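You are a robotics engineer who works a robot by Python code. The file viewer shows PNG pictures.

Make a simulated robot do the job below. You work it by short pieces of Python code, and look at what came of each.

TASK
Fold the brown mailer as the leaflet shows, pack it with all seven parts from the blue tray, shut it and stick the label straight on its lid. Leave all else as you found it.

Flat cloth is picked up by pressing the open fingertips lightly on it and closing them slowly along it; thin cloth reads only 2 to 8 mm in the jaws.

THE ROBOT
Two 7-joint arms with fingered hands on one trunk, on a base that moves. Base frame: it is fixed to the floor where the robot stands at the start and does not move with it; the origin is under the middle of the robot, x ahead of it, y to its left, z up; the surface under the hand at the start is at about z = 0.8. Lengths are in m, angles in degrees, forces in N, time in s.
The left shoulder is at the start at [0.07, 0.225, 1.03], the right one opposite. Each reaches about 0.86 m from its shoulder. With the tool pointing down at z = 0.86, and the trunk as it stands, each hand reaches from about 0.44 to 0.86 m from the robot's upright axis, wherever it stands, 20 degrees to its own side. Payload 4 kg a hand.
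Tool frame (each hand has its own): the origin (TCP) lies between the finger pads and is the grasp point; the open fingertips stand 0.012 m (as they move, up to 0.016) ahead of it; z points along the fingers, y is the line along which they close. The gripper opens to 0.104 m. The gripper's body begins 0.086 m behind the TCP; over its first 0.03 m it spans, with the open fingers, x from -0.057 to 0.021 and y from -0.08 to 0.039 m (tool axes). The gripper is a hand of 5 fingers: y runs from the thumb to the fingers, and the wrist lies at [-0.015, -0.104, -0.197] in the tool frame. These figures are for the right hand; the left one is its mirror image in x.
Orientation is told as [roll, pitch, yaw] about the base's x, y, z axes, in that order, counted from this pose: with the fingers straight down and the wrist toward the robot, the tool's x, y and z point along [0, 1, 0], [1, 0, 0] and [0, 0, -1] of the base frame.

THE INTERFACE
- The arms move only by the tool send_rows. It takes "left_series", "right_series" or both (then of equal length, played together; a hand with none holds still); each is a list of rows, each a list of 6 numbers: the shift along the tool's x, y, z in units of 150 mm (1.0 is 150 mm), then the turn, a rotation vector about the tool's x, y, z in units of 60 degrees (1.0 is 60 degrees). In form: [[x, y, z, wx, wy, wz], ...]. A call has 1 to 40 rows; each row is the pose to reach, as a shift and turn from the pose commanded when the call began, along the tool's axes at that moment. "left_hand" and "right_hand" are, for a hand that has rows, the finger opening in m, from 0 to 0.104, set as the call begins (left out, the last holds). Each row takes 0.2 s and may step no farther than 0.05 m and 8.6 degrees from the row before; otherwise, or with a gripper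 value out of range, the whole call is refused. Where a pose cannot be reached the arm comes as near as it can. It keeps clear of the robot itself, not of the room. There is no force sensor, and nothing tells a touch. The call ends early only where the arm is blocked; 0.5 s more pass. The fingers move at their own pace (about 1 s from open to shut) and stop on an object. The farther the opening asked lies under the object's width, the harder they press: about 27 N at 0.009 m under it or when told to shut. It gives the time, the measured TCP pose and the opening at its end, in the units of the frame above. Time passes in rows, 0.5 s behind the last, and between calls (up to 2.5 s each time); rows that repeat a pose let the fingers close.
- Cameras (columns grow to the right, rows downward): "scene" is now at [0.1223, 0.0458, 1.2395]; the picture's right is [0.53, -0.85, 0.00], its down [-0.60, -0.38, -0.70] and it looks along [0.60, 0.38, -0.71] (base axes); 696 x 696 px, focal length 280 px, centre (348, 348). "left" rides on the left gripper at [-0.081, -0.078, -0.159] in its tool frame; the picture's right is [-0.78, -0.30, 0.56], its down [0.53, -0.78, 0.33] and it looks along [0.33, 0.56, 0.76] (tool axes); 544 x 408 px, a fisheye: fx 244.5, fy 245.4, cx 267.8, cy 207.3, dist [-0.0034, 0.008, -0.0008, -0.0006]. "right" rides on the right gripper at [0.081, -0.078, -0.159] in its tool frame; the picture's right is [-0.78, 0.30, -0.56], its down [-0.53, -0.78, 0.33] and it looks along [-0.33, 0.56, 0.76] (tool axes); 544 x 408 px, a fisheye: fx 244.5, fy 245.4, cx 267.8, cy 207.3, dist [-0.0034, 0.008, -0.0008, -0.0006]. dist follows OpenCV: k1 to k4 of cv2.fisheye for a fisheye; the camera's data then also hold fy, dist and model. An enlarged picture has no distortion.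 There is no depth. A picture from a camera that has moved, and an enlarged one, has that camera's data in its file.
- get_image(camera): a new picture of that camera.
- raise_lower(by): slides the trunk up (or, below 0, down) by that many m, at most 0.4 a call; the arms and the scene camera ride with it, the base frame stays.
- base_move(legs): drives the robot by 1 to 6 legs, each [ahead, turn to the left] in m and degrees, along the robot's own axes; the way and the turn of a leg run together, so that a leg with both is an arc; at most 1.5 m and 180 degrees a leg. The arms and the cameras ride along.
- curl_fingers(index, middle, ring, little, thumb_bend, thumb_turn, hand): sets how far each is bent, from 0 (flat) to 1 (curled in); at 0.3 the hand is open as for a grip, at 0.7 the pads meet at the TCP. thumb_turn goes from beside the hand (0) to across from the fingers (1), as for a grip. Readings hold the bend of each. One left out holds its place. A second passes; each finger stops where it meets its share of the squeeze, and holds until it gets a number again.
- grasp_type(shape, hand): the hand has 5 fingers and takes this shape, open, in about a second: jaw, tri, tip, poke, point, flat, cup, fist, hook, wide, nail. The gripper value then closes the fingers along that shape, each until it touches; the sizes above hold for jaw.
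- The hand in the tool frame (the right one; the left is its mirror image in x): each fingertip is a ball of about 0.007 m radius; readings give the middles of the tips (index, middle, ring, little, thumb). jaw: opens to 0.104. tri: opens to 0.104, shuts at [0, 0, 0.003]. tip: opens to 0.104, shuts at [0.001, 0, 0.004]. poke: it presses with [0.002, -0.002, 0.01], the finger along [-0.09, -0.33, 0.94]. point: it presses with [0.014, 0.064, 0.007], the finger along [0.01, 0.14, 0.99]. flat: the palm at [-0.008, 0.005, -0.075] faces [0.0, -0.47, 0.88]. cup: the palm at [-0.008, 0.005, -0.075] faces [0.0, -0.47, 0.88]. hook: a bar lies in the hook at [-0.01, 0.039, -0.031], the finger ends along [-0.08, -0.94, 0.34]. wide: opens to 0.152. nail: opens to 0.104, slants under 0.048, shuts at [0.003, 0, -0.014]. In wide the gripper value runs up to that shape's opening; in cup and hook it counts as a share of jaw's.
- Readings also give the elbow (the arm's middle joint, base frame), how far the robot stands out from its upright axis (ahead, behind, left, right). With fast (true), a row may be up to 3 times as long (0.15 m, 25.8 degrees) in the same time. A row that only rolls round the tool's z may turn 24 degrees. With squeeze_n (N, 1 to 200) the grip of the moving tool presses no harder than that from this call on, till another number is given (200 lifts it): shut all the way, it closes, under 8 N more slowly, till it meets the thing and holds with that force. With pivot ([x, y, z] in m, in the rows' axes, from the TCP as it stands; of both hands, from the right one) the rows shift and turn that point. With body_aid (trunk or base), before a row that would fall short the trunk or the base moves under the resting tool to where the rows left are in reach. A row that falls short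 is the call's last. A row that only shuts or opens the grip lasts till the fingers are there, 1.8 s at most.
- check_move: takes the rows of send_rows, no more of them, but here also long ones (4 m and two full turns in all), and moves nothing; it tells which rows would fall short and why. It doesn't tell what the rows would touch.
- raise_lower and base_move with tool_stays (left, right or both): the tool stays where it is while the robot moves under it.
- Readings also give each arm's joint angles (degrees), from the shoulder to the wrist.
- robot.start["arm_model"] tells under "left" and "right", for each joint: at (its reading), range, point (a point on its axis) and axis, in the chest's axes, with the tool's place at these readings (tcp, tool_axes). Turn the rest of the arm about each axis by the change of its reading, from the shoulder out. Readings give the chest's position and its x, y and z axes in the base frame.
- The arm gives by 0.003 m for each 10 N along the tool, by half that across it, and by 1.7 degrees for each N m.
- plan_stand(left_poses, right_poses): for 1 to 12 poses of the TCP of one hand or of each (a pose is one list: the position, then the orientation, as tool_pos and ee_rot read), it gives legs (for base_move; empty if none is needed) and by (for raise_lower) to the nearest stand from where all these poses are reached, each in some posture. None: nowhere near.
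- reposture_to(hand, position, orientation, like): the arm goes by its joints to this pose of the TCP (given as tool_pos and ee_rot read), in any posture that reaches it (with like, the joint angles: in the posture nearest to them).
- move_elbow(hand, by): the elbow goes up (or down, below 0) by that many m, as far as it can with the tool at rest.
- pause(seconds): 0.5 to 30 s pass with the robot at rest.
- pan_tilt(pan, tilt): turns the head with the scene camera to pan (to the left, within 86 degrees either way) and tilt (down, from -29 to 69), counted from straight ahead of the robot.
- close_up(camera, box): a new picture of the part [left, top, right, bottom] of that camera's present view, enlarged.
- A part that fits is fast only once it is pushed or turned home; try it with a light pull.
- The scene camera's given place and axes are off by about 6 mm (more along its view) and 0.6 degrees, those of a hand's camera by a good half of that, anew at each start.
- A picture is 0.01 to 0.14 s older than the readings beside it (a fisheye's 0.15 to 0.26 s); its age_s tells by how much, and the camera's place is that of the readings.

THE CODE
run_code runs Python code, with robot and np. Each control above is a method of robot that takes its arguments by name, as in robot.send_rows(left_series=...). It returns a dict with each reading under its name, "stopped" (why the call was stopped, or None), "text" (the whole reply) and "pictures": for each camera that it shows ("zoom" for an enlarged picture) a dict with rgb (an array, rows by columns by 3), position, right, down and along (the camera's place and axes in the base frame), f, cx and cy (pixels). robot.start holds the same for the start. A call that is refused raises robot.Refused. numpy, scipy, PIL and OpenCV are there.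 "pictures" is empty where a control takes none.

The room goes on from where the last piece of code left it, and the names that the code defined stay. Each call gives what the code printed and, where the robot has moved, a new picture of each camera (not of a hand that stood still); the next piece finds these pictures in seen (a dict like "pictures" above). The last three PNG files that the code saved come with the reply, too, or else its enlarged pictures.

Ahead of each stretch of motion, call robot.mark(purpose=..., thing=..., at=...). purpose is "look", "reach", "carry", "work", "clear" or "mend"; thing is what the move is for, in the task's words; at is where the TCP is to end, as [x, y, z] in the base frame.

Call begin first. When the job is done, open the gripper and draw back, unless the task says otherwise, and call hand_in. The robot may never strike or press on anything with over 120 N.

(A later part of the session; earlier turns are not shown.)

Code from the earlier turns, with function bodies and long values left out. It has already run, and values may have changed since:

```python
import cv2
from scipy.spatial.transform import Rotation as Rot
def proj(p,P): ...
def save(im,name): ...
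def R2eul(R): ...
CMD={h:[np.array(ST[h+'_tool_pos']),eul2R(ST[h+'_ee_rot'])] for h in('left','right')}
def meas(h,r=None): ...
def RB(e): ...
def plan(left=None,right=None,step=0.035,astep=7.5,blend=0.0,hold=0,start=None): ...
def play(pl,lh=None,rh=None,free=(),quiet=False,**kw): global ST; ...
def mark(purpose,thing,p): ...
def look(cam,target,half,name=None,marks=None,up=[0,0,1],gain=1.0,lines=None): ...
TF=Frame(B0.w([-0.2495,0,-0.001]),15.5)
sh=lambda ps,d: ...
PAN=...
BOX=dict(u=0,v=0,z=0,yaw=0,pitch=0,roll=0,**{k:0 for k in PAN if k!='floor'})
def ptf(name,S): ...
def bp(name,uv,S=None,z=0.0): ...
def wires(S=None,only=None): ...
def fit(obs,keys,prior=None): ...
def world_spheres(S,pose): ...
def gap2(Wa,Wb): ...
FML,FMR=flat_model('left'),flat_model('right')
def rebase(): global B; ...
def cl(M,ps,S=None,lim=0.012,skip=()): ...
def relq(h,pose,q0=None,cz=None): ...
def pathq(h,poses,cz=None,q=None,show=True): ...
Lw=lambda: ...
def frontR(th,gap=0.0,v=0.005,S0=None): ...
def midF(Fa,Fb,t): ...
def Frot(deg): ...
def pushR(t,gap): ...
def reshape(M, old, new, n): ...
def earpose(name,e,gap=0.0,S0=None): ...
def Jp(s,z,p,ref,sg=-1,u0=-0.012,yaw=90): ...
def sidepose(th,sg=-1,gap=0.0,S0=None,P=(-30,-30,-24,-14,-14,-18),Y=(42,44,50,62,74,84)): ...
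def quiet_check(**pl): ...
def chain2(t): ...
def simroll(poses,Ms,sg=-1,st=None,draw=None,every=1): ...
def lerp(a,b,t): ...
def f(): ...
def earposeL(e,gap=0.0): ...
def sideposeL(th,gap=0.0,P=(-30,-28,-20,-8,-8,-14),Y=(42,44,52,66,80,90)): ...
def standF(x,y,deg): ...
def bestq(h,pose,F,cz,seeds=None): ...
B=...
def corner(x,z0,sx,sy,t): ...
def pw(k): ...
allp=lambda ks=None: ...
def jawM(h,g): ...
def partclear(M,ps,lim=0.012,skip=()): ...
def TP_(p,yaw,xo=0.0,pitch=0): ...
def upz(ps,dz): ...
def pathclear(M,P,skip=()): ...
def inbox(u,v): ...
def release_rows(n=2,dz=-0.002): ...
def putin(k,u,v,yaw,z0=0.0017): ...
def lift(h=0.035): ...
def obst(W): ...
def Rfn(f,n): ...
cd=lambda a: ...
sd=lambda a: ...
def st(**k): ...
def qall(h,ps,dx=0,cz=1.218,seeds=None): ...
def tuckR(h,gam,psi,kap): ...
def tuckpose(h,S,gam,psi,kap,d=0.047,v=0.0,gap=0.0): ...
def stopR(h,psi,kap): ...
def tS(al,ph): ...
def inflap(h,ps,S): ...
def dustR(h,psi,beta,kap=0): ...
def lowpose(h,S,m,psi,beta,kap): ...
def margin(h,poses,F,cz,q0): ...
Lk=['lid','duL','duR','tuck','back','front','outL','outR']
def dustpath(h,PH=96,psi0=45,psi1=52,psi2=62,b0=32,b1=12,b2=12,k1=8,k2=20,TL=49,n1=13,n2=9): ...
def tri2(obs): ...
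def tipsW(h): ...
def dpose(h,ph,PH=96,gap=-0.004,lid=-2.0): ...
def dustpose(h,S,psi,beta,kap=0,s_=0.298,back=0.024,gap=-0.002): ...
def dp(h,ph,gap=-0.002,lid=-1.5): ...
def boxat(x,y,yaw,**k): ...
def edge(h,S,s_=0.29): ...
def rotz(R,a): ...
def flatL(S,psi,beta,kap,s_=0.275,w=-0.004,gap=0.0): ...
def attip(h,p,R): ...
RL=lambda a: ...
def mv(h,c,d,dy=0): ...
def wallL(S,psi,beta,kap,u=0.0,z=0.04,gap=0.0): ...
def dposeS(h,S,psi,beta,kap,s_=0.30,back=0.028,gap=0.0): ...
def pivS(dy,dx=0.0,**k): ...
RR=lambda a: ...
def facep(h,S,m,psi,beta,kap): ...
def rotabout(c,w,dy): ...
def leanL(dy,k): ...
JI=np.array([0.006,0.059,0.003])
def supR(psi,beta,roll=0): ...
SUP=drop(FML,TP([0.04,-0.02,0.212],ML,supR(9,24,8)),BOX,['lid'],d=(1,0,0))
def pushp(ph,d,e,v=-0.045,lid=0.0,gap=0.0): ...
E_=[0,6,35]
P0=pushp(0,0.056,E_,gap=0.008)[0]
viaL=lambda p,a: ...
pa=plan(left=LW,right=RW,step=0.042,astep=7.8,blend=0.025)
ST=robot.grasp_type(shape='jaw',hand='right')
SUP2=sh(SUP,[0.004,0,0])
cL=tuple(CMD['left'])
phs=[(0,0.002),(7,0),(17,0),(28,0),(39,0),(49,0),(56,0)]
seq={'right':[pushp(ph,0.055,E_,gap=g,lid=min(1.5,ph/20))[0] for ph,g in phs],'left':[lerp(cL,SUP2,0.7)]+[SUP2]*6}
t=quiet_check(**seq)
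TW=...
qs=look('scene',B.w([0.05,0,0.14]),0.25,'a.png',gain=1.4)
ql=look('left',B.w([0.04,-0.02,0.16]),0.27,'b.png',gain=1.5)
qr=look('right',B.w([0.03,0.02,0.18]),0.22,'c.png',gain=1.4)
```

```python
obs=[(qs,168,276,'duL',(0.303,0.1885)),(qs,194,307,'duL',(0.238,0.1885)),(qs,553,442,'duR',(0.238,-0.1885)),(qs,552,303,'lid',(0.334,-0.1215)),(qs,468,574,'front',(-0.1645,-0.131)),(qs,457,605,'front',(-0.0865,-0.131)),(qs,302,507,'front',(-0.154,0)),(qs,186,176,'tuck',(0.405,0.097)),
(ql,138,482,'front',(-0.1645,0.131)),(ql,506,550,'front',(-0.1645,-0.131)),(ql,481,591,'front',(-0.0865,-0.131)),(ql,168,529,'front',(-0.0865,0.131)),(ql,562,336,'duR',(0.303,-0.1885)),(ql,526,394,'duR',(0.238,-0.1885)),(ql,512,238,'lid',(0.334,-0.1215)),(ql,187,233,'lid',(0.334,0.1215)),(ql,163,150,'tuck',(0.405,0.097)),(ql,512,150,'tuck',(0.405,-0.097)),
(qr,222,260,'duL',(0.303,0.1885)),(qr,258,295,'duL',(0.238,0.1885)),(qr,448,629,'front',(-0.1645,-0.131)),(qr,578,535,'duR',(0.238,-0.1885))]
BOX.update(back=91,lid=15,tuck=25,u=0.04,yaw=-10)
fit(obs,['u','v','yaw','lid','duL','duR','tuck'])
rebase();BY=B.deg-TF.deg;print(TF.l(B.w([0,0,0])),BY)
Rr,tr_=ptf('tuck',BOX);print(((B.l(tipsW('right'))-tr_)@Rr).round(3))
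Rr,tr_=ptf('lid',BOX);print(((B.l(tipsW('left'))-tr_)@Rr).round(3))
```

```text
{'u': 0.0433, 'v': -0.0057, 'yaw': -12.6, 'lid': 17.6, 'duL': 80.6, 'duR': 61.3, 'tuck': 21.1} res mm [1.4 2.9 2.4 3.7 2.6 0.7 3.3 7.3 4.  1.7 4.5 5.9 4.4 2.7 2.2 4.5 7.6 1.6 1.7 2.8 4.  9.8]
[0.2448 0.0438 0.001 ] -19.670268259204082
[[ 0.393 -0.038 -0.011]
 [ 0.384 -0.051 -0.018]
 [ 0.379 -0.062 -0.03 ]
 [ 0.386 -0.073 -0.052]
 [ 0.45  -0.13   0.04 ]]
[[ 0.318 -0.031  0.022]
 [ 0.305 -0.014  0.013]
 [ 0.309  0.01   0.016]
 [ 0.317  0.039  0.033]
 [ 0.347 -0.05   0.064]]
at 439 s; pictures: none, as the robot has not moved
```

```python
print(BOX)
print(PAN)
r=robot.get_image(camera='scene')
print(r['text'][:1500])
```

```text
{'u': 0, 'v': 0, 'z': 0, 'yaw': 0, 'pitch': 0, 'roll': 0, 'front': np.float64(86.56393688320937), 'back': 91, 'lid': np.float64(17.56704382687729), 'tuck': np.float64(21.064738590289533), 'feL': 90, 'beL': 90, 'duL': np.float64(80.57115897637169), 'outL': 90, 'spL': 90, 'inL': 90, 'feR': 90, 'beR': 90, 'duR': np.float64(61.26165360729633), 'outR': 90, 'spR': 90, 'inR': 90}
{'floor': (None, None, None, [(-0.0865, -0.133), (-0.0865, 0.133), (0.0865, 0.133), (0.0865, -0.133)]), 'front': ('floor', (-0.0865, 0), (0, 1, 0), [(-0.0865, 0.131), (-0.1645, 0.131), (-0.1645, 0.0105), (-0.154, 0), (-0.1645, -0.0105), (-0.1645, -0.131), (-0.0865, -0.131)]), 'back': ('floor', (0.0865, 0), (0, -1, 0), [(0.0865, 0.131), (0.165, 0.131), (0.165, -0.131), (0.0865, -0.131)]), 'lid': ('back', (0.165, 0), (0, -1, 0), [(0.165, 0.1215), (0.334, 0.1215), (0.334, -0.1215), (0.165, -0.1215)]), 'tuck': ('lid', (0.334, 0), (0, -1, 0), [(0.334, 0.1175), (0.385, 0.1175), (0.399, 0.111), (0.405, 0.097), (0.405, -0.097), (0.399, -0.111), (0.385, -0.1175), (0.334, -0.1175)]), 'feL': ('front', (0, 0.13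), (1, 0, 0), [(-0.0895, 0.13), (-0.0895, 0.209), (-0.093, 0.212), (-0.146, 0.212), (-0.158, 0.187), (-0.1625, 0.131)]), 'beL': ('back', (0, 0.13), (1, 0, 0), [(0.0895, 0.13), (0.0895, 0.209), (0.093, 0.212), (0.146, 0.212), (0.158, 0.187), (0.1625, 0.131)]), 'duL': ('lid', (0, 0.12), (1, 0, 0), [(0.166, 0.121), (0.17, 0.138), (0.18, 0.153), (0.2, 0.17), (0.238, 0.1885), (0.303, 0.1885), (0.327, 0.121)]), 'outL': ('floor', (0, 0.133), (1, 0, 0), [(-0.088, 0.133), (-0.088, 0.211), (0.088, 0.211), (0.088, 0.133)]), 'spL': ('outL', (0, 0.211), (1, 0, 0), [(-0.084, 0.211), (-0.084, 0.2175), (0.084, 0.2175), (0.084, 0.211)]), 'inL': ('spL', (0, 0.2175), (1, 0, 0), [(-0.084, 0.2175), (-0.081, 0.294), (-0.062, 0.294), (-0.06, 0.297), (-0.031, 0.297), (-0.029, 0.294), (0.029, 0.294), (0.031, 0.297), (0.06, 0.297), (0.062, 0.294), (0.081, 0.294), (0.084, 0.2175)]), 'feR': ('front', (0, -0.13), (-1, 0, 0), [(-0.0895, -0.13), (-0.0895, -0.209), (-0.093, -0.212), (-0.146, -0.212), (-0.158, -0.187), (-0.1625, -0.131)]), 'beR': ('back', (0, -0.13), (-1, 0, 0), [(0.0895, -0.13), (0.0895, -0.209), (0.093, -0.212), (0.146, -0.212), (0.158, -0.187), (0.1625, -0.131)]), 'duR': ('lid', (0, -0.12), (-1, 0, 0), [(0.166, -0.121), (0.17, -0.138), (0.18, -0.153), (0.2, -0.17), (0.238, -0.1885), (0.303, -0.1885), (0.327, -0.121)]), 'outR': ('floor', (0, -0.133), (-1, 0, 0), [(-0.088, -0.133), (-0.088, -0.211), (0.088, -0.211), (0.088, -0.133)]), 'spR': ('outR', (0, -0.211), (-1, 0, 0), [(-0.084, -0.211), (-0.084, -0.2175), (0.084, -0.2175), (0.084, -0.211)]), 'inR': ('spR', (0, -0.2175), (-1, 0, 0), [(-0.084, -0.2175), (-0.081, -0.294), (-0.062, -0.294), (-0.06, -0.297), (-0.031, -0.297), (-0.029, -0.294), (0.029, -0.294), (0.031, -0.297), (0.06, -0.297), (0.062, -0.294), (0.081, -0.294), (0.084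, -0.2175)])}
taken
at 441 s; pictures: none, as the robot has not moved
```

```python
Lk=['lid','tuck','duL','duR','front','outL','outR','back']
q1=look('scene',B.w([0.05,0,0.12]),0.28,'a.png',lines=wires(BOX,Lk))
q2=look('left',B.w([0.08,0,0.18]),0.22,'b.png',lines=wires(BOX,Lk))
q3=look('right',B.w([0.08,0,0.2]),0.22,'c.png',lines=wires(BOX,Lk))
```

```text
at 445 s; pictures: a.png, b.png, c.png
```

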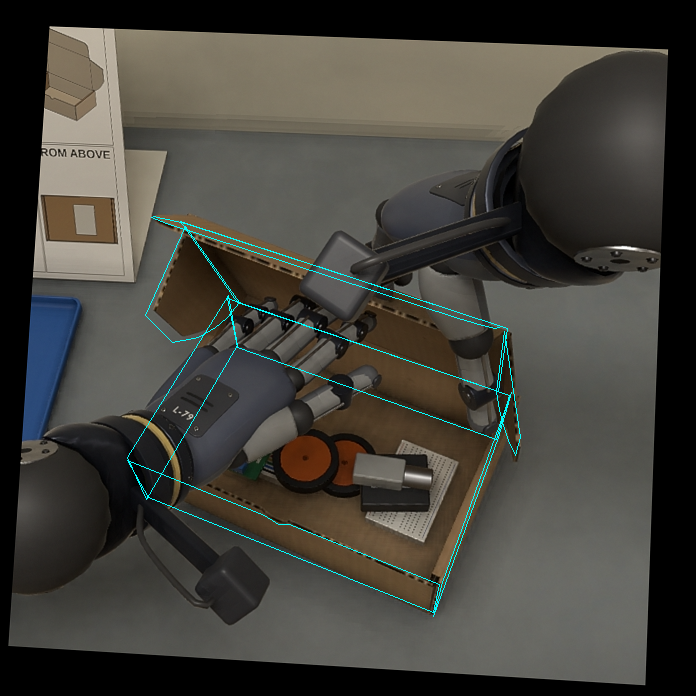

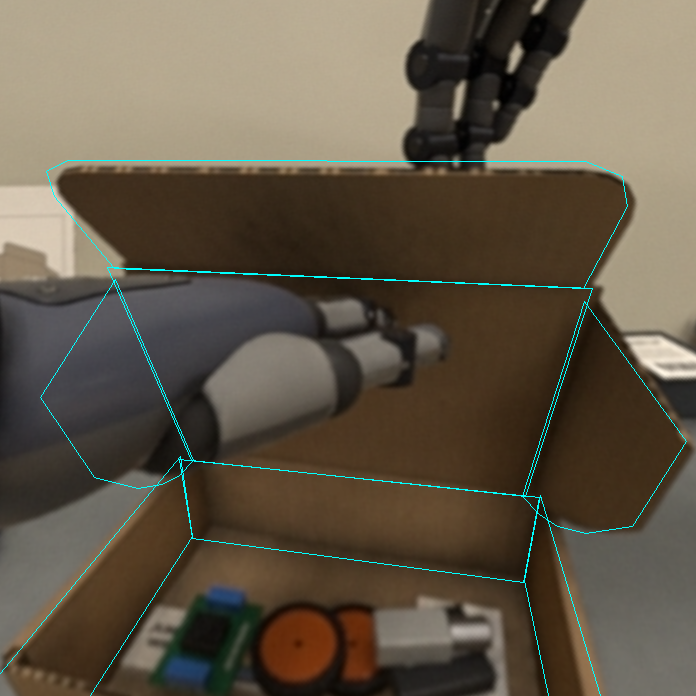

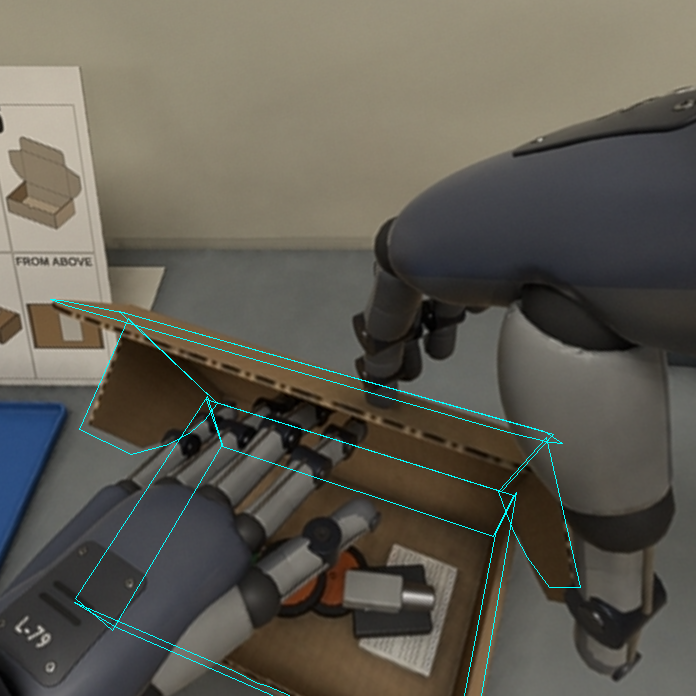

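```python
print(ST['text'])
for h in('left','right'):
    p,R=meas(h);d=p-CMD[h][0]
    print(h,'box',(d@B.R*1e3).round(1),'tool',(d@R*1e3).round(1),'rot tool',np.degrees(Rot.from_matrix(CMD[h][1].T@R).as_rotvec()).round(2))
    print(np.round([B.l(t) for t in tipsW(h)],4))
q1=look('left',bp('duR',(0.18,-0.15))[0],0.07,'a.png',lines=wires(BOX,['duR','outR','inR']),gain=1.6)
q2=look('scene',bp('duR',(0.18,-0.15))[0],0.09,'b.png',gain=1.5)
q3=look('right',bp('duR',(0.18,-0.15))[0],0.09,'c.png',gain=1.5)
```

```text
time_s: 431.9
left_tool_pos: [0.4273, 0.3528, 0.9609]
left_ee_rot: [-8.6, -18.6, -12.1]
left_finger_gap: 0.0961
left_shape: flat
left_bend: [0.0, 0.02, 0.0, 0.0, 0.32, 0.0]
left_fingertips: [[-0.0115, 0.0959, -0.0236], [0.009, 0.1029, -0.0139], [0.0315, 0.0972, -0.0224], [0.0558, 0.0762, -0.0355], [-0.0409, 0.0574, -0.0466]]
left_joint angles: [41.2, 49.6, -83.8, 130.4, -2.7, -51.3, 73.9]
left_elbow: [0.1368, 0.7021, 1.1455]
right_tool_pos: [0.4539, 0.2757, 1.0964]
right_ee_rot: [0.1, 5.4, 43.0]
right_finger_gap: 0.0969
right_shape: jaw
right_bend: [0.28, 0.3, 0.3, 0.3, 0.36, 0.97]
right_fingertips: [[0.0066, 0.0608, 0.0019], [-0.0108, 0.0588, 0.0039], [-0.0266, 0.0589, 0.0002], [-0.0434, 0.0575, -0.0193], [-0.0005, -0.0588, 0.0014]]
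right_joint angles: [71.2, 33.0, -73.7, 129.4, 52.8, -89.9, 61.8]
right_elbow: [0.4783, -0.0869, 1.2276]
left joints allow a turn about the tool's z of: [180.0, -90.0]
right joints allow a turn about the tool's z of: [110.0, -230.0]
trunk travel left (down, up): [-0.809, 0.131]
robot x, y, heading: [0.0455, 0.2006, 15.7]
stands out: [0.514, 0.27, 0.53, 0.459]
chest position: [0.0438, 0.199, 1.3142]
chest axes: [[0.9642, 0.2654, 0.0006], [-0.2654, 0.9642, 0.0001], [-0.0006, -0.0002, 1.0]]
head pan, tilt: [0.0, 58.1]
left box [-2.7 -2.7 -0.2] tool [-3.1 -2.3 -0.1] rot tool [ 0.17 -0.34  0.52]
[[ 0.0143 -0.031   0.2157]
 [ 0.0275 -0.0138  0.206 ]
 [ 0.0238  0.0105  0.2089]
 [ 0.0047  0.0393  0.2111]
 [-0.0339 -0.0501  0.2292]]
right box [0.3 0.8 5.5] tool [ 0.3  0.3 -5.5] rot tool [-0.6   0.15  0.47]
[[ 0.0016 -0.038   0.2893]
 [ 0.0129 -0.0514  0.2875]
 [ 0.0248 -0.0618  0.2911]
 [ 0.0374 -0.0729  0.3106]
 [-0.0741 -0.1301  0.301 ]]
at 449 s; pictures: a.png, b.png, c.png
```

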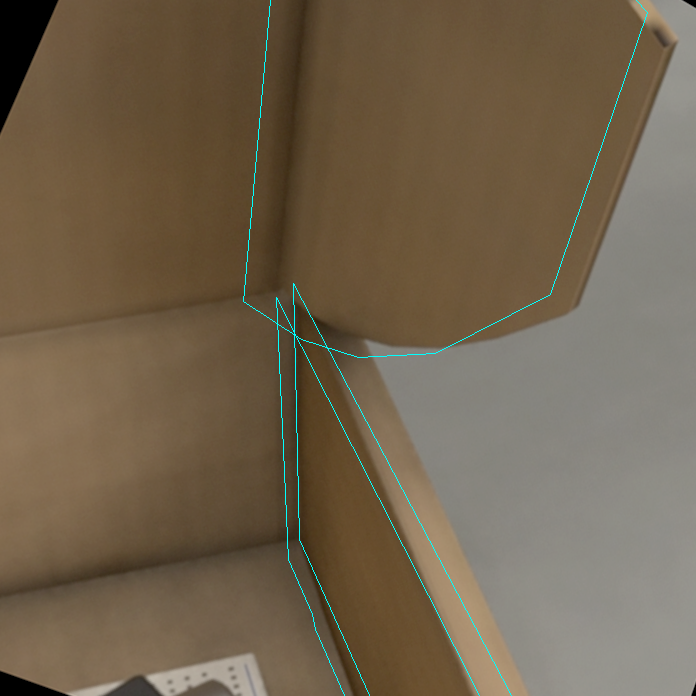

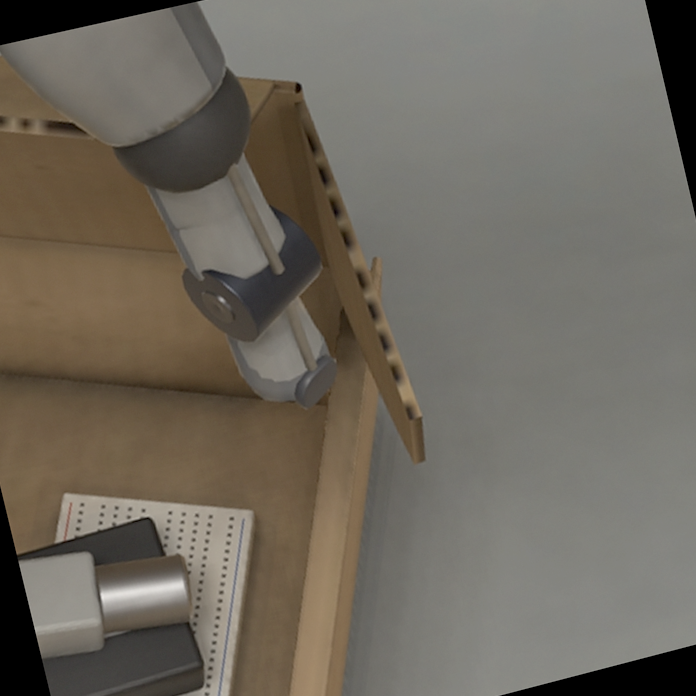

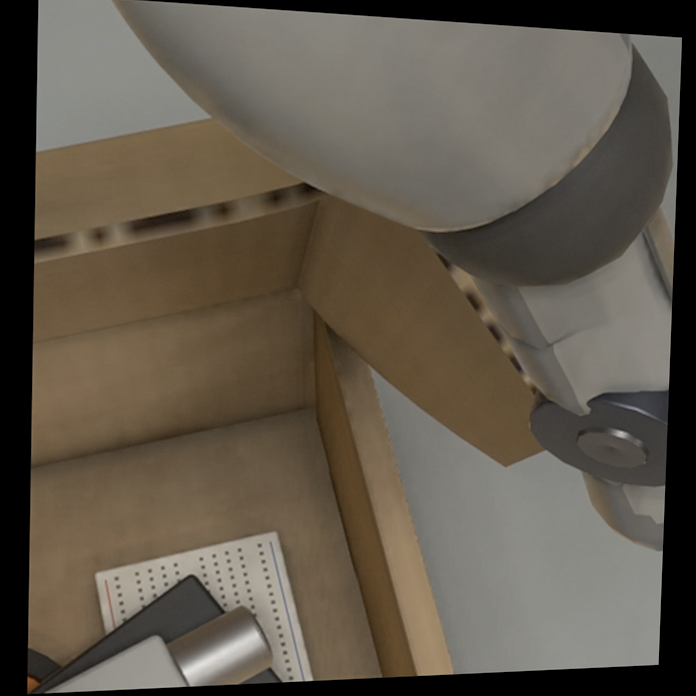

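```python
pS=look('scene',B.w([0.0,-0.03,0.12]),0.19,'a.png',gain=1.3)
pL=look('left',B.w([0.05,-0.04,0.17]),0.15,'b.png',gain=1.6)
pR=look('right',B.w([0.03,0.02,0.18]),0.16,'c.png',gain=1.4)
for n,p in(('S',pS),('L',pL),('R',pR)):
    print(n,np.round(proj(p,tipsW('left'))).tolist(),np.round(proj(p,tipsW('right'))).tolist())
```

```text
S [[361.0, 225.0], [338.0, 207.0], [290.0, 194.0], [221.0, 204.0], [362.0, 300.0]] [[367.0, 151.0], [405.0, 144.0], [437.0, 125.0], [474.0, 81.0], [522.0, 346.0]]
L [[319.0, 276.0], [277.0, 288.0], [210.0, 283.0], [113.0, 296.0], [375.0, 291.0]] [[336.0, 46.0], [382.0, 51.0], [415.0, 37.0], [451.0, -32.0], [868.0, -20.0]]
R [[440.0, 379.0], [415.0, 351.0], [360.0, 329.0], [277.0, 329.0], [432.0, 488.0]] [[468.0, 289.0], [524.0, 285.0], [575.0, 265.0], [646.0, 205.0], [739.0, 696.0]]
at 453 s; pictures: a.png, b.png, c.png
```

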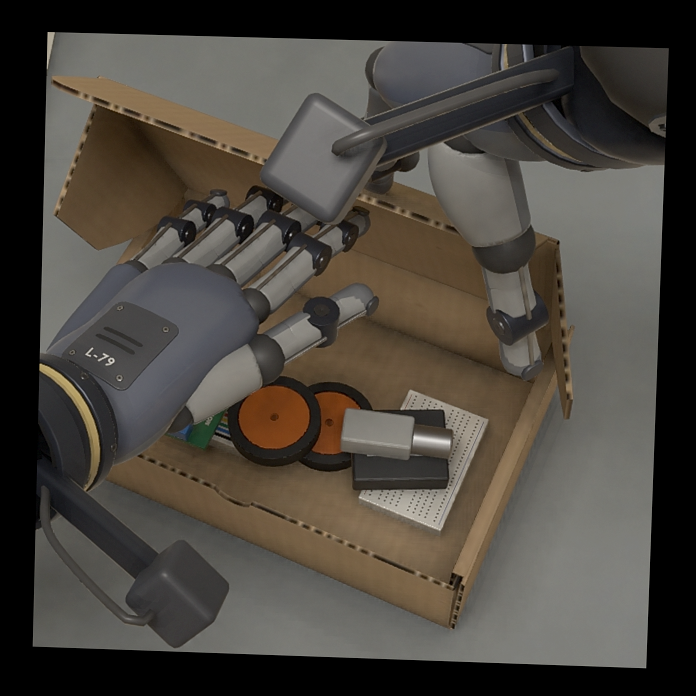

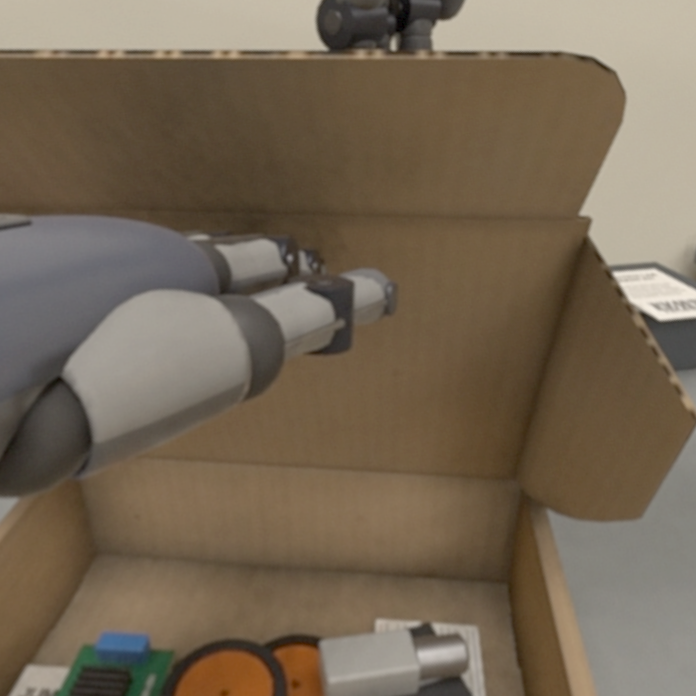

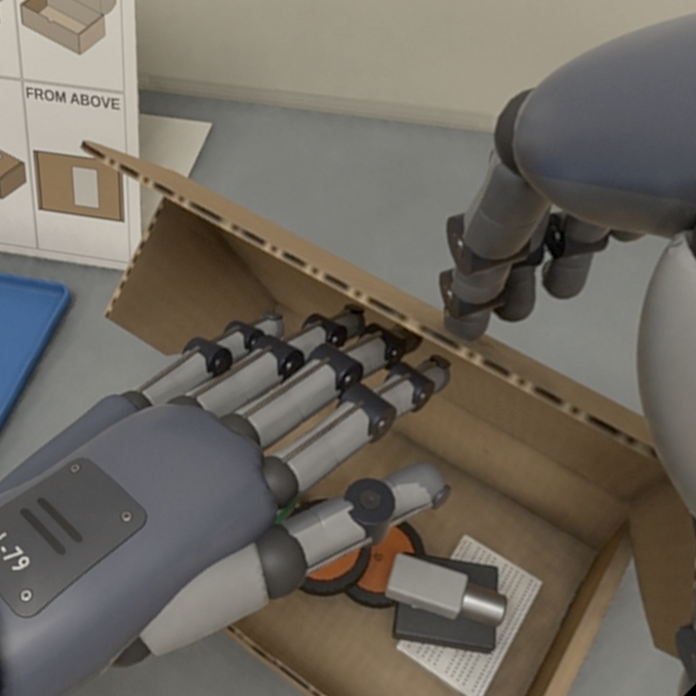

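```python
obs=[(pS,455,578,'front',(-0.1645,-0.131)),(pS,450,627,'front',(-0.0865,-0.131)),(pS,569,417,'duR',(0.238,-0.1885)),(pS,559,240,'lid',(0.334,-0.1215)),
(pS,56,214,'duL',(0.303,0.1885)),(pS,97,249,'duL',(0.238,0.1885)),(pS,247,505,'front',(-0.154,0)),
(pL,590,218,'lid',(0.334,-0.1215)),(pL,518,480,'lid',(0.165,-0.12)),(pL,642,517,'duR',(0.238,-0.1885)),(pL,512,583,'floor',(0.085,-0.1265)),(pL,97,555,'floor',(0.085,0.1265)),(pL,578,57,'tuck',(0.405,-0.097)),
(pR,107,316,'duL',(0.303,0.1885))]
fit(obs,['u','v','yaw','lid','tuck','duL','duR','back'])
def inpanel(pn,w,S=None):
    R,t=ptf(pn,S or BOX);return (B.l(w)-t)@R
print('left tips in lid',np.round([inpanel('lid',t) for t in tipsW('left')],4))
print('right tips in tuck',np.round([inpanel('tuck',t) for t in tipsW('right')],4))
def ov(p,name,S=None,Lk=Lk,gain=1.3):
    im=np.clip(255*(p['rgb']/255.)**(1/gain),0,255).astype(np.uint8).copy()
    for L in wires(S or BOX,Lk): cv2.polylines(im,[proj(p,L).astype(np.int32)],False,(0,255,255),1)
    save(im,name)
ov(pS,'a.png');ov(pL,'b.png');ov(pR,'c.png')
```

```text
{'u': 0.007, 'v': -0.0034, 'yaw': -3.3, 'lid': 16.9, 'tuck': 23.9, 'duL': 82.5, 'duR': 62.2, 'back': 93.1} res mm [5.4 1.8 1.3 1.8 0.8 1.1 5.  2.1 2.1 0.9 1.5 0.3 0.2 1.7]
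left tips in lid [[ 0.3199 -0.0271  0.0211]
 [ 0.3066 -0.0092  0.0129]
 [ 0.3111  0.0148  0.0167]
 [ 0.3202  0.0425  0.0354]
 [ 0.3486 -0.049   0.0607]]
right tips in tuck [[ 0.3915 -0.0348 -0.0172]
 [ 0.3819 -0.0476 -0.0246]
 [ 0.3759 -0.0573 -0.0361]
 [ 0.3808 -0.0677 -0.0592]
 [ 0.4487 -0.1311  0.0254]]
at 453 s; pictures: a.png, b.png, c.png
```

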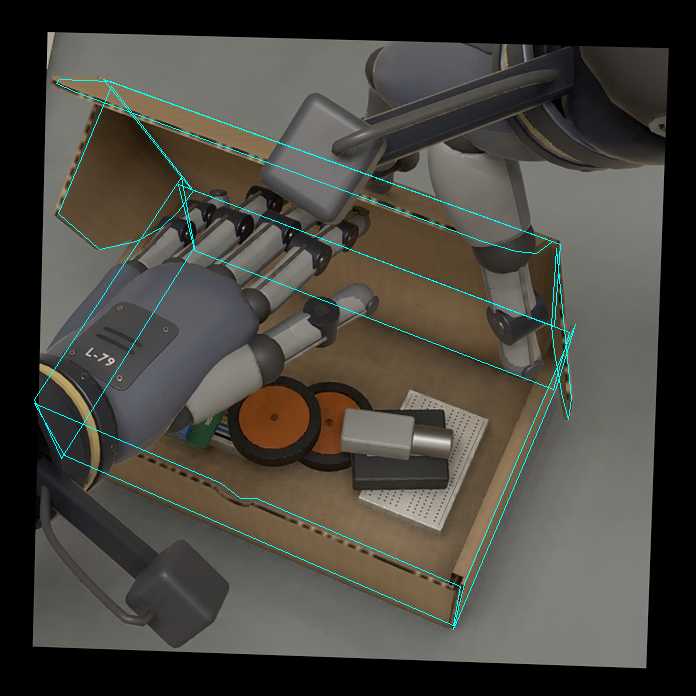

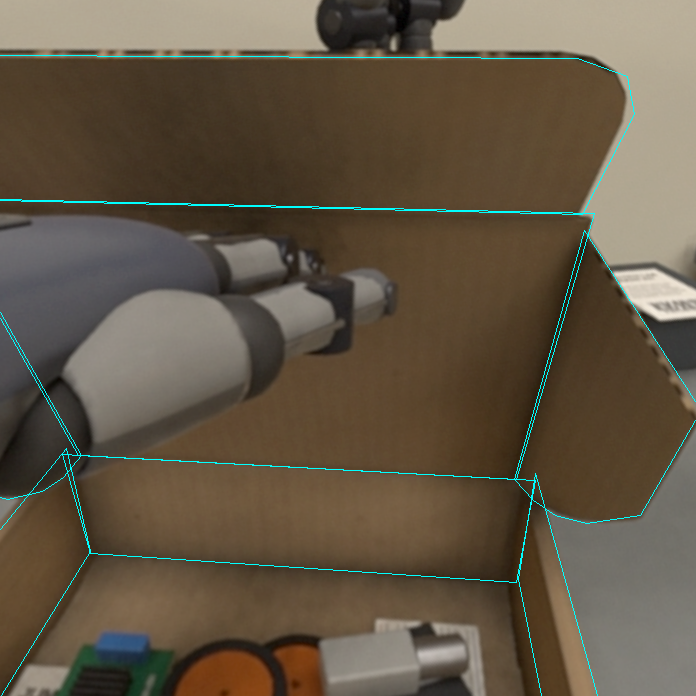

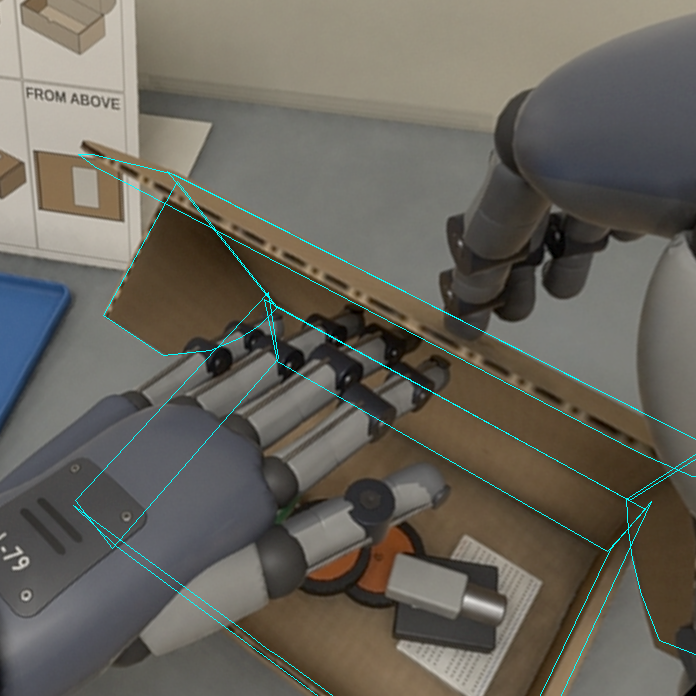

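```python
tR=tipsW('right');tL=tipsW('left')
z1=look('right',tR[0],0.04,'a.png',marks=tR,gain=1.5)
z2=look('right',tL[1],0.05,'b.png',marks=tL,gain=1.8)
z3=look('scene',tR[0],0.05,'c.png',marks=list(tR)+list(tL),gain=1.6)
```

```text
at 458 s; pictures: a.png, b.png, c.png
```

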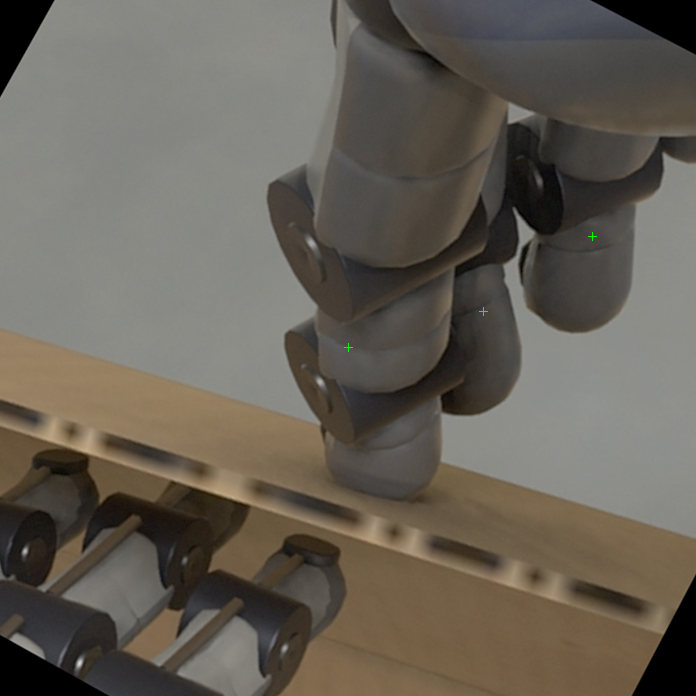

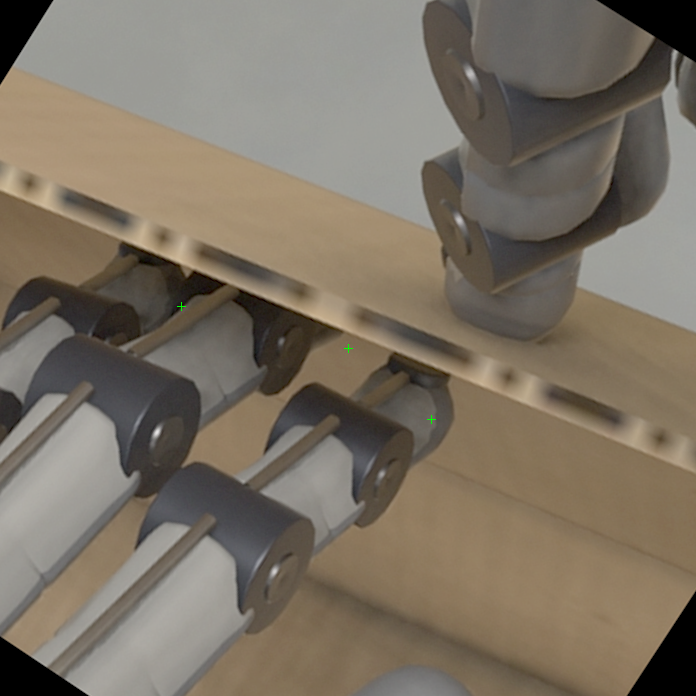

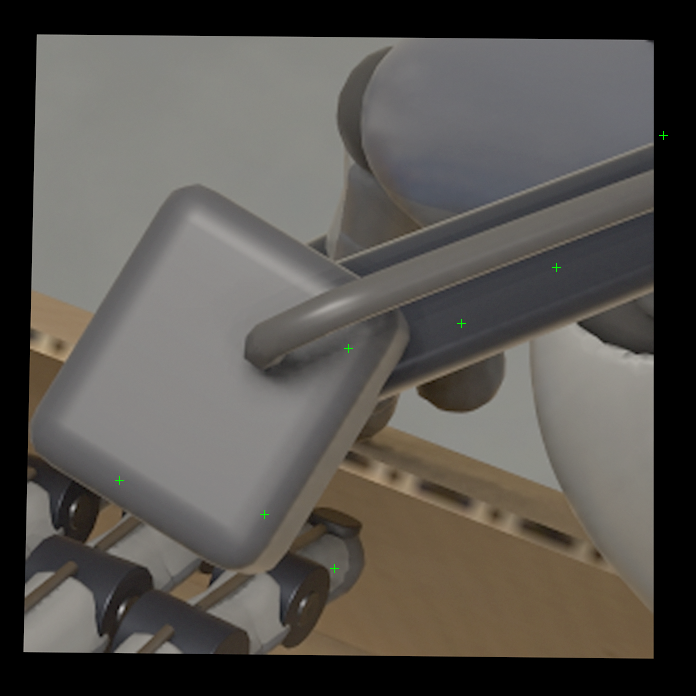

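```python
ST=robot.pause(seconds=0.5)
for h in('left','right'):
    p,R=meas(h);d=p-CMD[h][0]
    print(h,'box',(d@B.R*1e3).round(1),'tool',(d@R*1e3).round(1),'rot tool',np.degrees(Rot.from_matrix(CMD[h][1].T@R).as_rotvec()).round(2),ST[h+'_bend'],ST[h+'_fingertips'][:3],ST[h+'_joint angles'])
print('left tips in lid',np.round([inpanel('lid',t) for t in tipsW('left')],4))
print('right tips in tuck',np.round([inpanel('tuck',t) for t in tipsW('right')],4))
print(ST['chest position'])
```

```text
left box [-0.8 -0.7  1.8] tool [-1.1 -0.1 -1.8] rot tool [-0.17  0.06  0.29] [0.0, 0.0, 0.0, 0.0, 0.32, 0.0] [[-0.0115, 0.0959, -0.0236], [0.0109, 0.1058, -0.0177], [0.0333, 0.0979, -0.0245]] [41.2, 49.5, -83.6, 130.3, -3.0, -51.7, 74.0]
right box [0.3 0.2 1.4] tool [-0.1  0.2 -1.4] rot tool [0.1  0.02 0.17] [0.32, 0.3, 0.3, 0.3, 0.35, 0.97] [[0.0061, 0.0577, 0.0016], [-0.0108, 0.0588, 0.0039], [-0.0266, 0.0589, 0.0002]] [71.1, 32.9, -73.9, 129.2, 53.2, -89.9, 61.5]
left tips in lid [[ 0.3216 -0.0247  0.0187]
 [ 0.3118 -0.0043  0.0075]
 [ 0.3148  0.0194  0.0136]
 [ 0.3222  0.0449  0.0334]
 [ 0.3499 -0.0469  0.0584]]
right tips in tuck [[ 0.3898 -0.038  -0.0129]
 [ 0.3786 -0.0481 -0.0211]
 [ 0.3726 -0.0577 -0.0327]
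 [ 0.3774 -0.0678 -0.0559]
 [ 0.4461 -0.1319  0.0276]]
[0.0445, 0.1985, 1.315]
at 460 s; pictures: scene
```

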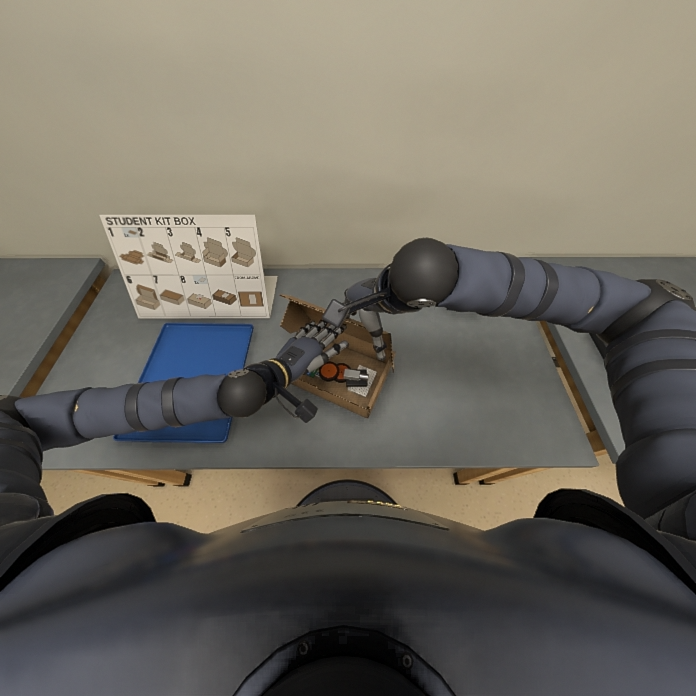

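```python
rebase();BY=B.deg-TF.deg;print(TF.l(B.w([0,0,0])).round(4),BY)
MLt=np.array([0.0109,0.1058,-0.0177])
def propp(S,s,v,psi,tfyaw,roll=0,gap=0.0):
    R=supR(psi,-(tfyaw-BY),roll);return (bp('lid',(0.165+s,v),S,0.007+gap)[0]-R@MLt,R)
def pushq(S,d,v,e,gap=0.0):
    return (bp('tuck',(0.334+d,v),S,-0.0016-0.007-gap)[0]-RB(e)@JI,RB(e))
f=(CMD['left'][1]@np.array([0,0.883,0.469]))@TF.R;print('left finger dir',f,np.degrees(np.arctan2(f[1],f[0])),np.degrees(np.arcsin(-f[2])))
print(R2eul(B.R.T@CMD['right'][1]))
MJ=jawM('right',0.104)
for psi in(-12,-20):
  for t,s in((15,0.158),(40,0.158),(55,0.158),(70,0.153),(82,0.149),(94,0.145)):
    S=st(lid=14,tuck=t);pl_=propp(S,s,-0.006,psi,-33)
    q,er,mg,P=relq('left',pl_)
    out=[]
    for e in([0,8,10],[0,8,25],[0,8,40]):
        pr=pushq(S,0.058,0.006,e);qr,er2,mg2,P2=relq('right',pr)
        out.append((round(gap2(world_spheres(FML,pl_),world_spheres(MJ,pr)),3),round(mg2),round(er2,3)))
    print(psi,t,q.round().astype(int),round(er,3),cl(FML,pl_,S,0.02),out,qr.round())
```

```text
[0.2503 0.0383 0.001 ] -22.94337567832163
left finger dir [ 0.8462 -0.509  -0.1564] -31.027653789794662 8.998411781509686
[ 0.      6.     50.9157]
-12 15 [ 13  44 -63 119 -43 -32  79] 0.0 {'lid': -3, 'tuck': 3} [(np.float64(0.047), 28, np.float64(0.0)), (np.float64(0.047), 27, np.float64(0.0)), (np.float64(0.046), 25, np.float64(0.0))] [ 95.  23. -95. 119.  63. -80.  82.]
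-12 40 [ 13  44 -63 119 -43 -32  79] 0.0 {'lid': -3, 'tuck': 3} [(np.float64(0.036), 27, np.float64(0.0)), (np.float64(0.035), 26, np.float64(0.0)), (np.float64(0.034), 23, np.float64(0.0))] [ 93.  21. -97. 121.  61. -81.  86.]
-12 55 [ 13  44 -63 119 -43 -32  79] 0.0 {'lid': -3, 'tuck': 3} [(np.float64(0.025), 26, np.float64(0.0)), (np.float64(0.024), 25, np.float64(0.0)), (np.float64(0.024), 22, np.float64(0.0))] [ 91.  20. -97. 122.  58. -82.  88.]
-12 70 [ 13  43 -63 118 -44 -32  80] 0.0 {'lid': -3, 'tuck': 8} [(np.float64(0.016), 25, np.float64(0.0)), (np.float64(0.016), 25, np.float64(0.0)), (np.float64(0.016), 22, np.float64(0.0))] [ 89.  20. -97. 122.  56. -82.  89.]
-12 82 [ 13  43 -63 118 -45 -31  80] 0.0 {'lid': -3, 'tuck': 10} [(np.float64(0.009), 25, np.float64(0.0)), (np.float64(0.008), 25, np.float64(0.0)), (np.float64(0.008), 22, np.float64(0.0))] [ 86.  20. -97. 122.  53. -83.  89.]
-12 94 [ 12  43 -62 117 -45 -31  80] 0.0 {'lid': -3, 'tuck': 0} [(np.float64(0.001), 24, np.float64(0.0)), (np.float64(0.001), 26, np.float64(0.0)), (np.float64(-0.0), 23, np.float64(0.0))] [ 83.  20. -97. 121.  51. -83.  88.]
-20 15 [  5  38 -55 112 -69 -24  97] 0.0 {'lid': -3, 'tuck': 3} [(np.float64(0.048), 28, np.float64(0.0)), (np.float64(0.047), 27, np.float64(0.0)), (np.float64(0.046), 25, np.float64(0.0))] [ 95.  23. -95. 119.  63. -80.  82.]
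-20 40 [  5  38 -55 112 -69 -24  97] 0.0 {'lid': -3, 'tuck': 3} [(np.float64(0.039), 27, np.float64(0.0)), (np.float64(0.038), 26, np.float64(0.0)), (np.float64(0.036), 23, np.float64(0.0))] [ 93.  21. -97. 121.  61. -81.  86.]
-20 55 [  5  38 -55 112 -69 -24  97] 0.0 {'lid': -3, 'tuck': 3} [(np.float64(0.03), 26, np.float64(0.0)), (np.float64(0.028), 25, np.float64(0.0)), (np.float64(0.028), 22, np.float64(0.0))] [ 91.  20. -97. 122.  58. -82.  88.]
-20 70 [  5  38 -55 111 -71 -24  99] 0.0 {'lid': -3, 'tuck': 7} [(np.float64(0.022), 25, np.float64(0.0)), (np.float64(0.021), 25, np.float64(0.0)), (np.float64(0.019), 22, np.float64(0.0))] [ 89.  20. -97. 122.  56. -82.  89.]
-20 82 [  5  37 -55 110 -72 -23 100] 0.0 {'lid': -3, 'tuck': 11} [(np.float64(0.015), 25, np.float64(0.0)), (np.float64(0.014), 25, np.float64(0.0)), (np.float64(0.011), 22, np.float64(0.0))] [ 86.  20. -97. 122.  53. -83.  89.]
-20 94 [  5  37 -55 109 -74 -23 101] 0.0 {'lid': -3, 'tuck': 8} [(np.float64(0.007), 24, np.float64(0.0)), (np.float64(0.006), 26, np.float64(0.0)), (np.float64(0.004), 23, np.float64(0.0))] [ 83.  20. -97. 121.  51. -83.  88.]
at 460 s; pictures: none, as the robot has not moved
```

```python
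def pair(Wa,Wb):
    D=np.linalg.norm(Wa[:,None,:3]-Wb[None,:,:3],axis=-1)-Wa[:,None,3]-Wb[None,:,3];i,j=np.unravel_index(D.argmin(),D.shape);return round(D.min(),3),int(i),int(j)
for psi in(-18,):
  for t,s in((15,0.158),(55,0.158),(70,0.150),(82,0.142),(94,0.135)):
    S=st(lid=14,tuck=t);pl_=propp(S,s,-0.006,psi,-33)
    q,er,mg,P=relq('left',pl_)
    out=[]
    for e in([0,8,25],[0,16,15],[0,16,30],[0,22,30]):
        pr=pushq(S,0.058,0.006,e);qr,er2,mg2,P2=relq('right',pr)
        out.append((pair(world_spheres(FML,pl_),world_spheres(MJ,pr)),round(mg2),round(er2,3),int(qr[5]),cl(MJ,pr,S,0.01)))
    print(psi,t,P[3].round(2),P[5].round(2),cl(FML,pl_,S,0.02));[print('   ',o) for o in out]
print(len(MJ),MJ[[0,10,20,40,60,70,75,80,85,90,95]].round(3))
```

```text
-18 15 [-0.49  0.22  0.25] [-0.24  0.05  0.2 ] {'lid': -3, 'tuck': 3}
    ((np.float64(0.047), 19, 36), 27, np.float64(0.0), -83, {'tuck': -3})
    ((np.float64(0.048), 19, 36), 31, np.float64(0.0), -83, {'tuck': -4})
    ((np.float64(0.047), 19, 36), 33, np.float64(0.0), -81, {'tuck': -3})
    ((np.float64(0.047), 19, 36), 33, np.float64(0.0), -81, {'tuck': -4})
-18 55 [-0.49  0.22  0.25] [-0.24  0.05  0.2 ] {'lid': -3, 'tuck': 3}
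    ((np.float64(0.028), 4, 55), 25, np.float64(0.0), -85, {'tuck': -4})
    ((np.float64(0.028), 6, 36), 31, np.float64(0.0), -84, {'tuck': -4})
    ((np.float64(0.027), 4, 55), 29, np.float64(0.0), -81, {'tuck': -4})
    ((np.float64(0.027), 4, 55), 34, np.float64(0.0), -81, {'tuck': -4})
-18 70 [-0.49  0.21  0.25] [-0.24  0.05  0.19] {'lid': -3, 'tuck': 10}
    ((np.float64(0.023), 4, 55), 25, np.float64(0.0), -86, {'tuck': -5})
    ((np.float64(0.024), 8, 36), 30, np.float64(0.0), -84, {'tuck': -4})
    ((np.float64(0.022), 4, 55), 29, np.float64(0.0), -82, {'tuck': -4})
    ((np.float64(0.022), 4, 55), 34, np.float64(0.0), -81, {'tuck': -4})
-18 82 [-0.5   0.21  0.25] [-0.24  0.05  0.18] {'lid': -3, 'tuck': 18}
    ((np.float64(0.02), 9, 36), 25, np.float64(0.0), -87, {'tuck': -6})
    ((np.float64(0.02), 9, 36), 30, np.float64(0.0), -85, {'tuck': -5})
    ((np.float64(0.019), 5, 55), 29, np.float64(0.0), -82, {'tuck': -6})
    ((np.float64(0.019), 5, 55), 34, np.float64(0.0), -81, {'tuck': -5})
-18 94 [-0.5   0.2   0.24] [-0.24  0.05  0.18] {'lid': -3, 'tuck': 16}
    ((np.float64(0.015), 6, 55), 26, np.float64(0.0), -87, {'tuck': -7})
    ((np.float64(0.015), 10, 36), 29, np.float64(0.0), -85, {'tuck': -5})
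    ((np.float64(0.014), 6, 55), 30, np.float64(0.0), -82, {'tuck': -7})
    ((np.float64(0.014), 6, 55), 34, np.float64(0.0), -81, {'tuck': -7})
130 [[ 0.008  0.033 -0.059  0.01 ]
 [ 0.006  0.062 -0.011  0.008]
 [-0.011  0.047 -0.05   0.01 ]
 [-0.028  0.05  -0.049  0.01 ]
 [-0.044  0.044 -0.044  0.01 ]
 [-0.042  0.06  -0.012  0.007]
 [ 0.003 -0.045 -0.078  0.015]
 [ 0.001 -0.061 -0.05   0.012]
 [ 0.    -0.063 -0.025  0.009]
 [ 0.    -0.062 -0.009  0.007]
 [ 0.    -0.06   0.006  0.007]]
at 460 s; pictures: none, as the robot has not moved
```

```python
eP=[0,16,8]
S0=st(lid=8,tuck=11)
R1=pushq(st(lid=10,tuck=14),0.059,-0.03,[0,8,42],0.004)
R2=pushq(S0,0.061,0.016,eP,0.006)
L1=propp(st(lid=16.5),0.151,-0.004,-3,-32,gap=0.002)
L2=propp(st(lid=12.5),0.157,-0.004,-18,-33)
pl=plan(left=[L1,L2],right=[R1,R2],step=0.025,astep=6,blend=0.02)
print(len(pl['left']),quiet_check(**pl))
for a,b in zip(pl['left'],pl['right']):
    print(cl(FML,a,st(lid=13,tuck=15),0.004),cl(MJ,b,st(lid=10,tuck=14),0.004),pair(world_spheres(FML,a),world_spheres(MJ,b)))
o=pathq('left',pl['left']);o=pathq('right',pl['right'])
```

```text
10 every row is in reach
{} {'tuck': -7} (np.float64(0.049), 4, 17)
{} {'tuck': -8} (np.float64(0.06), 0, 17)
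{} {'tuck': 2} (np.float64(0.065), 0, 17)
{} {} (np.float64(0.067), 0, 17)
{} {} (np.float64(0.065), 19, 17)
{'lid': 4} {} (np.float64(0.063), 19, 17)
{'lid': 1} {} (np.float64(0.061), 19, 17)
{'lid': -2} {} (np.float64(0.06), 19, 36)
{'lid': -4, 'tuck': 4} {} (np.float64(0.058), 19, 36)
{'lid': -5, 'tuck': 3} {} (np.float64(0.058), 19, 36)
[ 39  49 -82 130  -5 -51  73] er 0.000 mg 14 elbow [-0.41  0.29  0.34]
[ 35  49 -80 129 -11 -50  73] er 0.000 mg 15 elbow [-0.42  0.29  0.33]
[ 32  49 -79 128 -16 -48  73] er 0.000 mg 16 elbow [-0.43  0.29  0.32]
[ 29  48 -77 127 -22 -46  73] er 0.000 mg 17 elbow [-0.44  0.28  0.31]
[ 25  48 -75 125 -28 -44  74] er 0.000 mg 18 elbow [-0.45  0.27  0.3 ]
[ 22  47 -72 123 -34 -40  77] er 0.000 mg 21 elbow [-0.46  0.27  0.3 ]
[ 18  46 -69 120 -41 -36  81] er 0.000 mg 23 elbow [-0.47  0.26  0.29]
[ 15  44 -65 118 -49 -33  85] er 0.000 mg 26 elbow [-0.47  0.25  0.28]
[ 11  42 -62 115 -56 -29  90] er 0.000 mg 28 elbow [-0.48  0.23  0.27]
[  9  41 -59 114 -61 -27  93] er 0.000 mg 30 elbow [-0.49  0.22  0.26]
[ 75  33 -77 128  55 -89  64] er 0.000 mg 16 elbow [ 0.04 -0.44  0.45]
[ 80  31 -79 124  58 -89  69] er 0.000 mg 19 elbow [ 0.04 -0.43  0.47]
[ 84  29 -82 121  61 -89  74] er 0.000 mg 22 elbow [ 0.05 -0.41  0.49]
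[ 87  27 -85 118  63 -89  80] er 0.000 mg 25 elbow [ 0.05 -0.4   0.5 ]
[ 91  24 -88 115  66 -89  85] er 0.000 mg 25 elbow [ 0.05 -0.38  0.52]
[ 93  21 -90 112  68 -89  90] er 0.000 mg 25 elbow [ 0.05 -0.37  0.53]
[ 96  18 -93 109  71 -89  95] er 0.000 mg 26 elbow [ 0.04 -0.35  0.55]
[ 98  15 -94 106  75 -89  99] er 0.000 mg 26 elbow [ 0.04 -0.33  0.56]
[100  13 -96 103  77 -89 103] er 0.000 mg 26 elbow [ 0.04 -0.32  0.57]
[101  12 -97 101  79 -88 105] er 0.000 mg 26 elbow [ 0.03 -0.31  0.58]
at 462 s; pictures: scene
```

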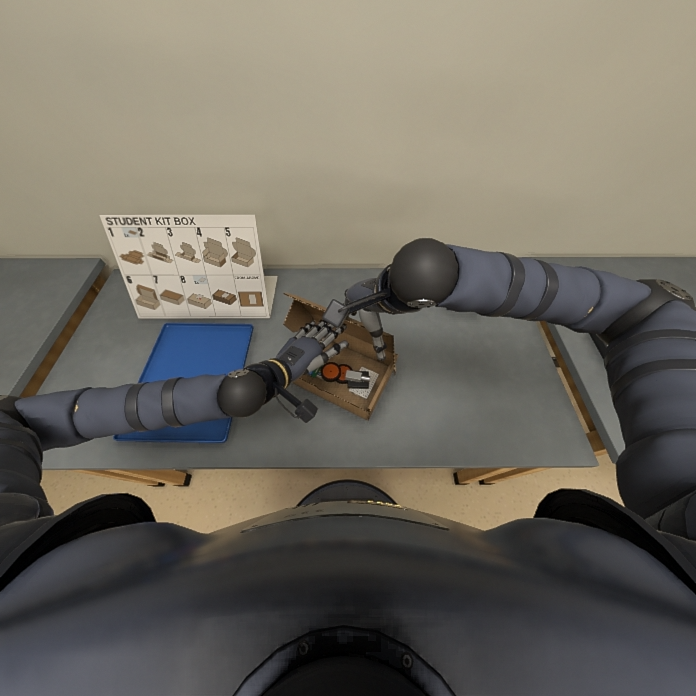

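```python
mark('mend','tuck flap',R2[0])
r=play(pl)
pS=look('scene',B.w([0.0,-0.0,0.12]),0.21,'a.png',gain=1.3,lines=wires(st(lid=12,tuck=14),Lk))
pL=look('left',B.w([0.05,-0.04,0.17]),0.18,'b.png',gain=1.6,lines=wires(st(lid=12,tuck=14),Lk))
pR=look('right',B.w([0.03,0.0,0.18]),0.18,'c.png',gain=1.4,lines=wires(st(lid=12,tuck=14),Lk))
```

```text
left at [-0.0295 -0.004   0.139 ] err mm [-0.5  0.1  0.6] deg 0.4 gap 0.0961 q [ 22  45 -75 114 -63 -37 102] chest 1.315
right at [-0.0157  0.0041  0.3256] err mm [-0.9  1.8  1.3] deg 0.1 gap 0.0938 q [  90   12  -85  101   70 -100  102] chest 1.315
at 468 s; pictures: scene, right, left, a.png, b.png, c.png
```

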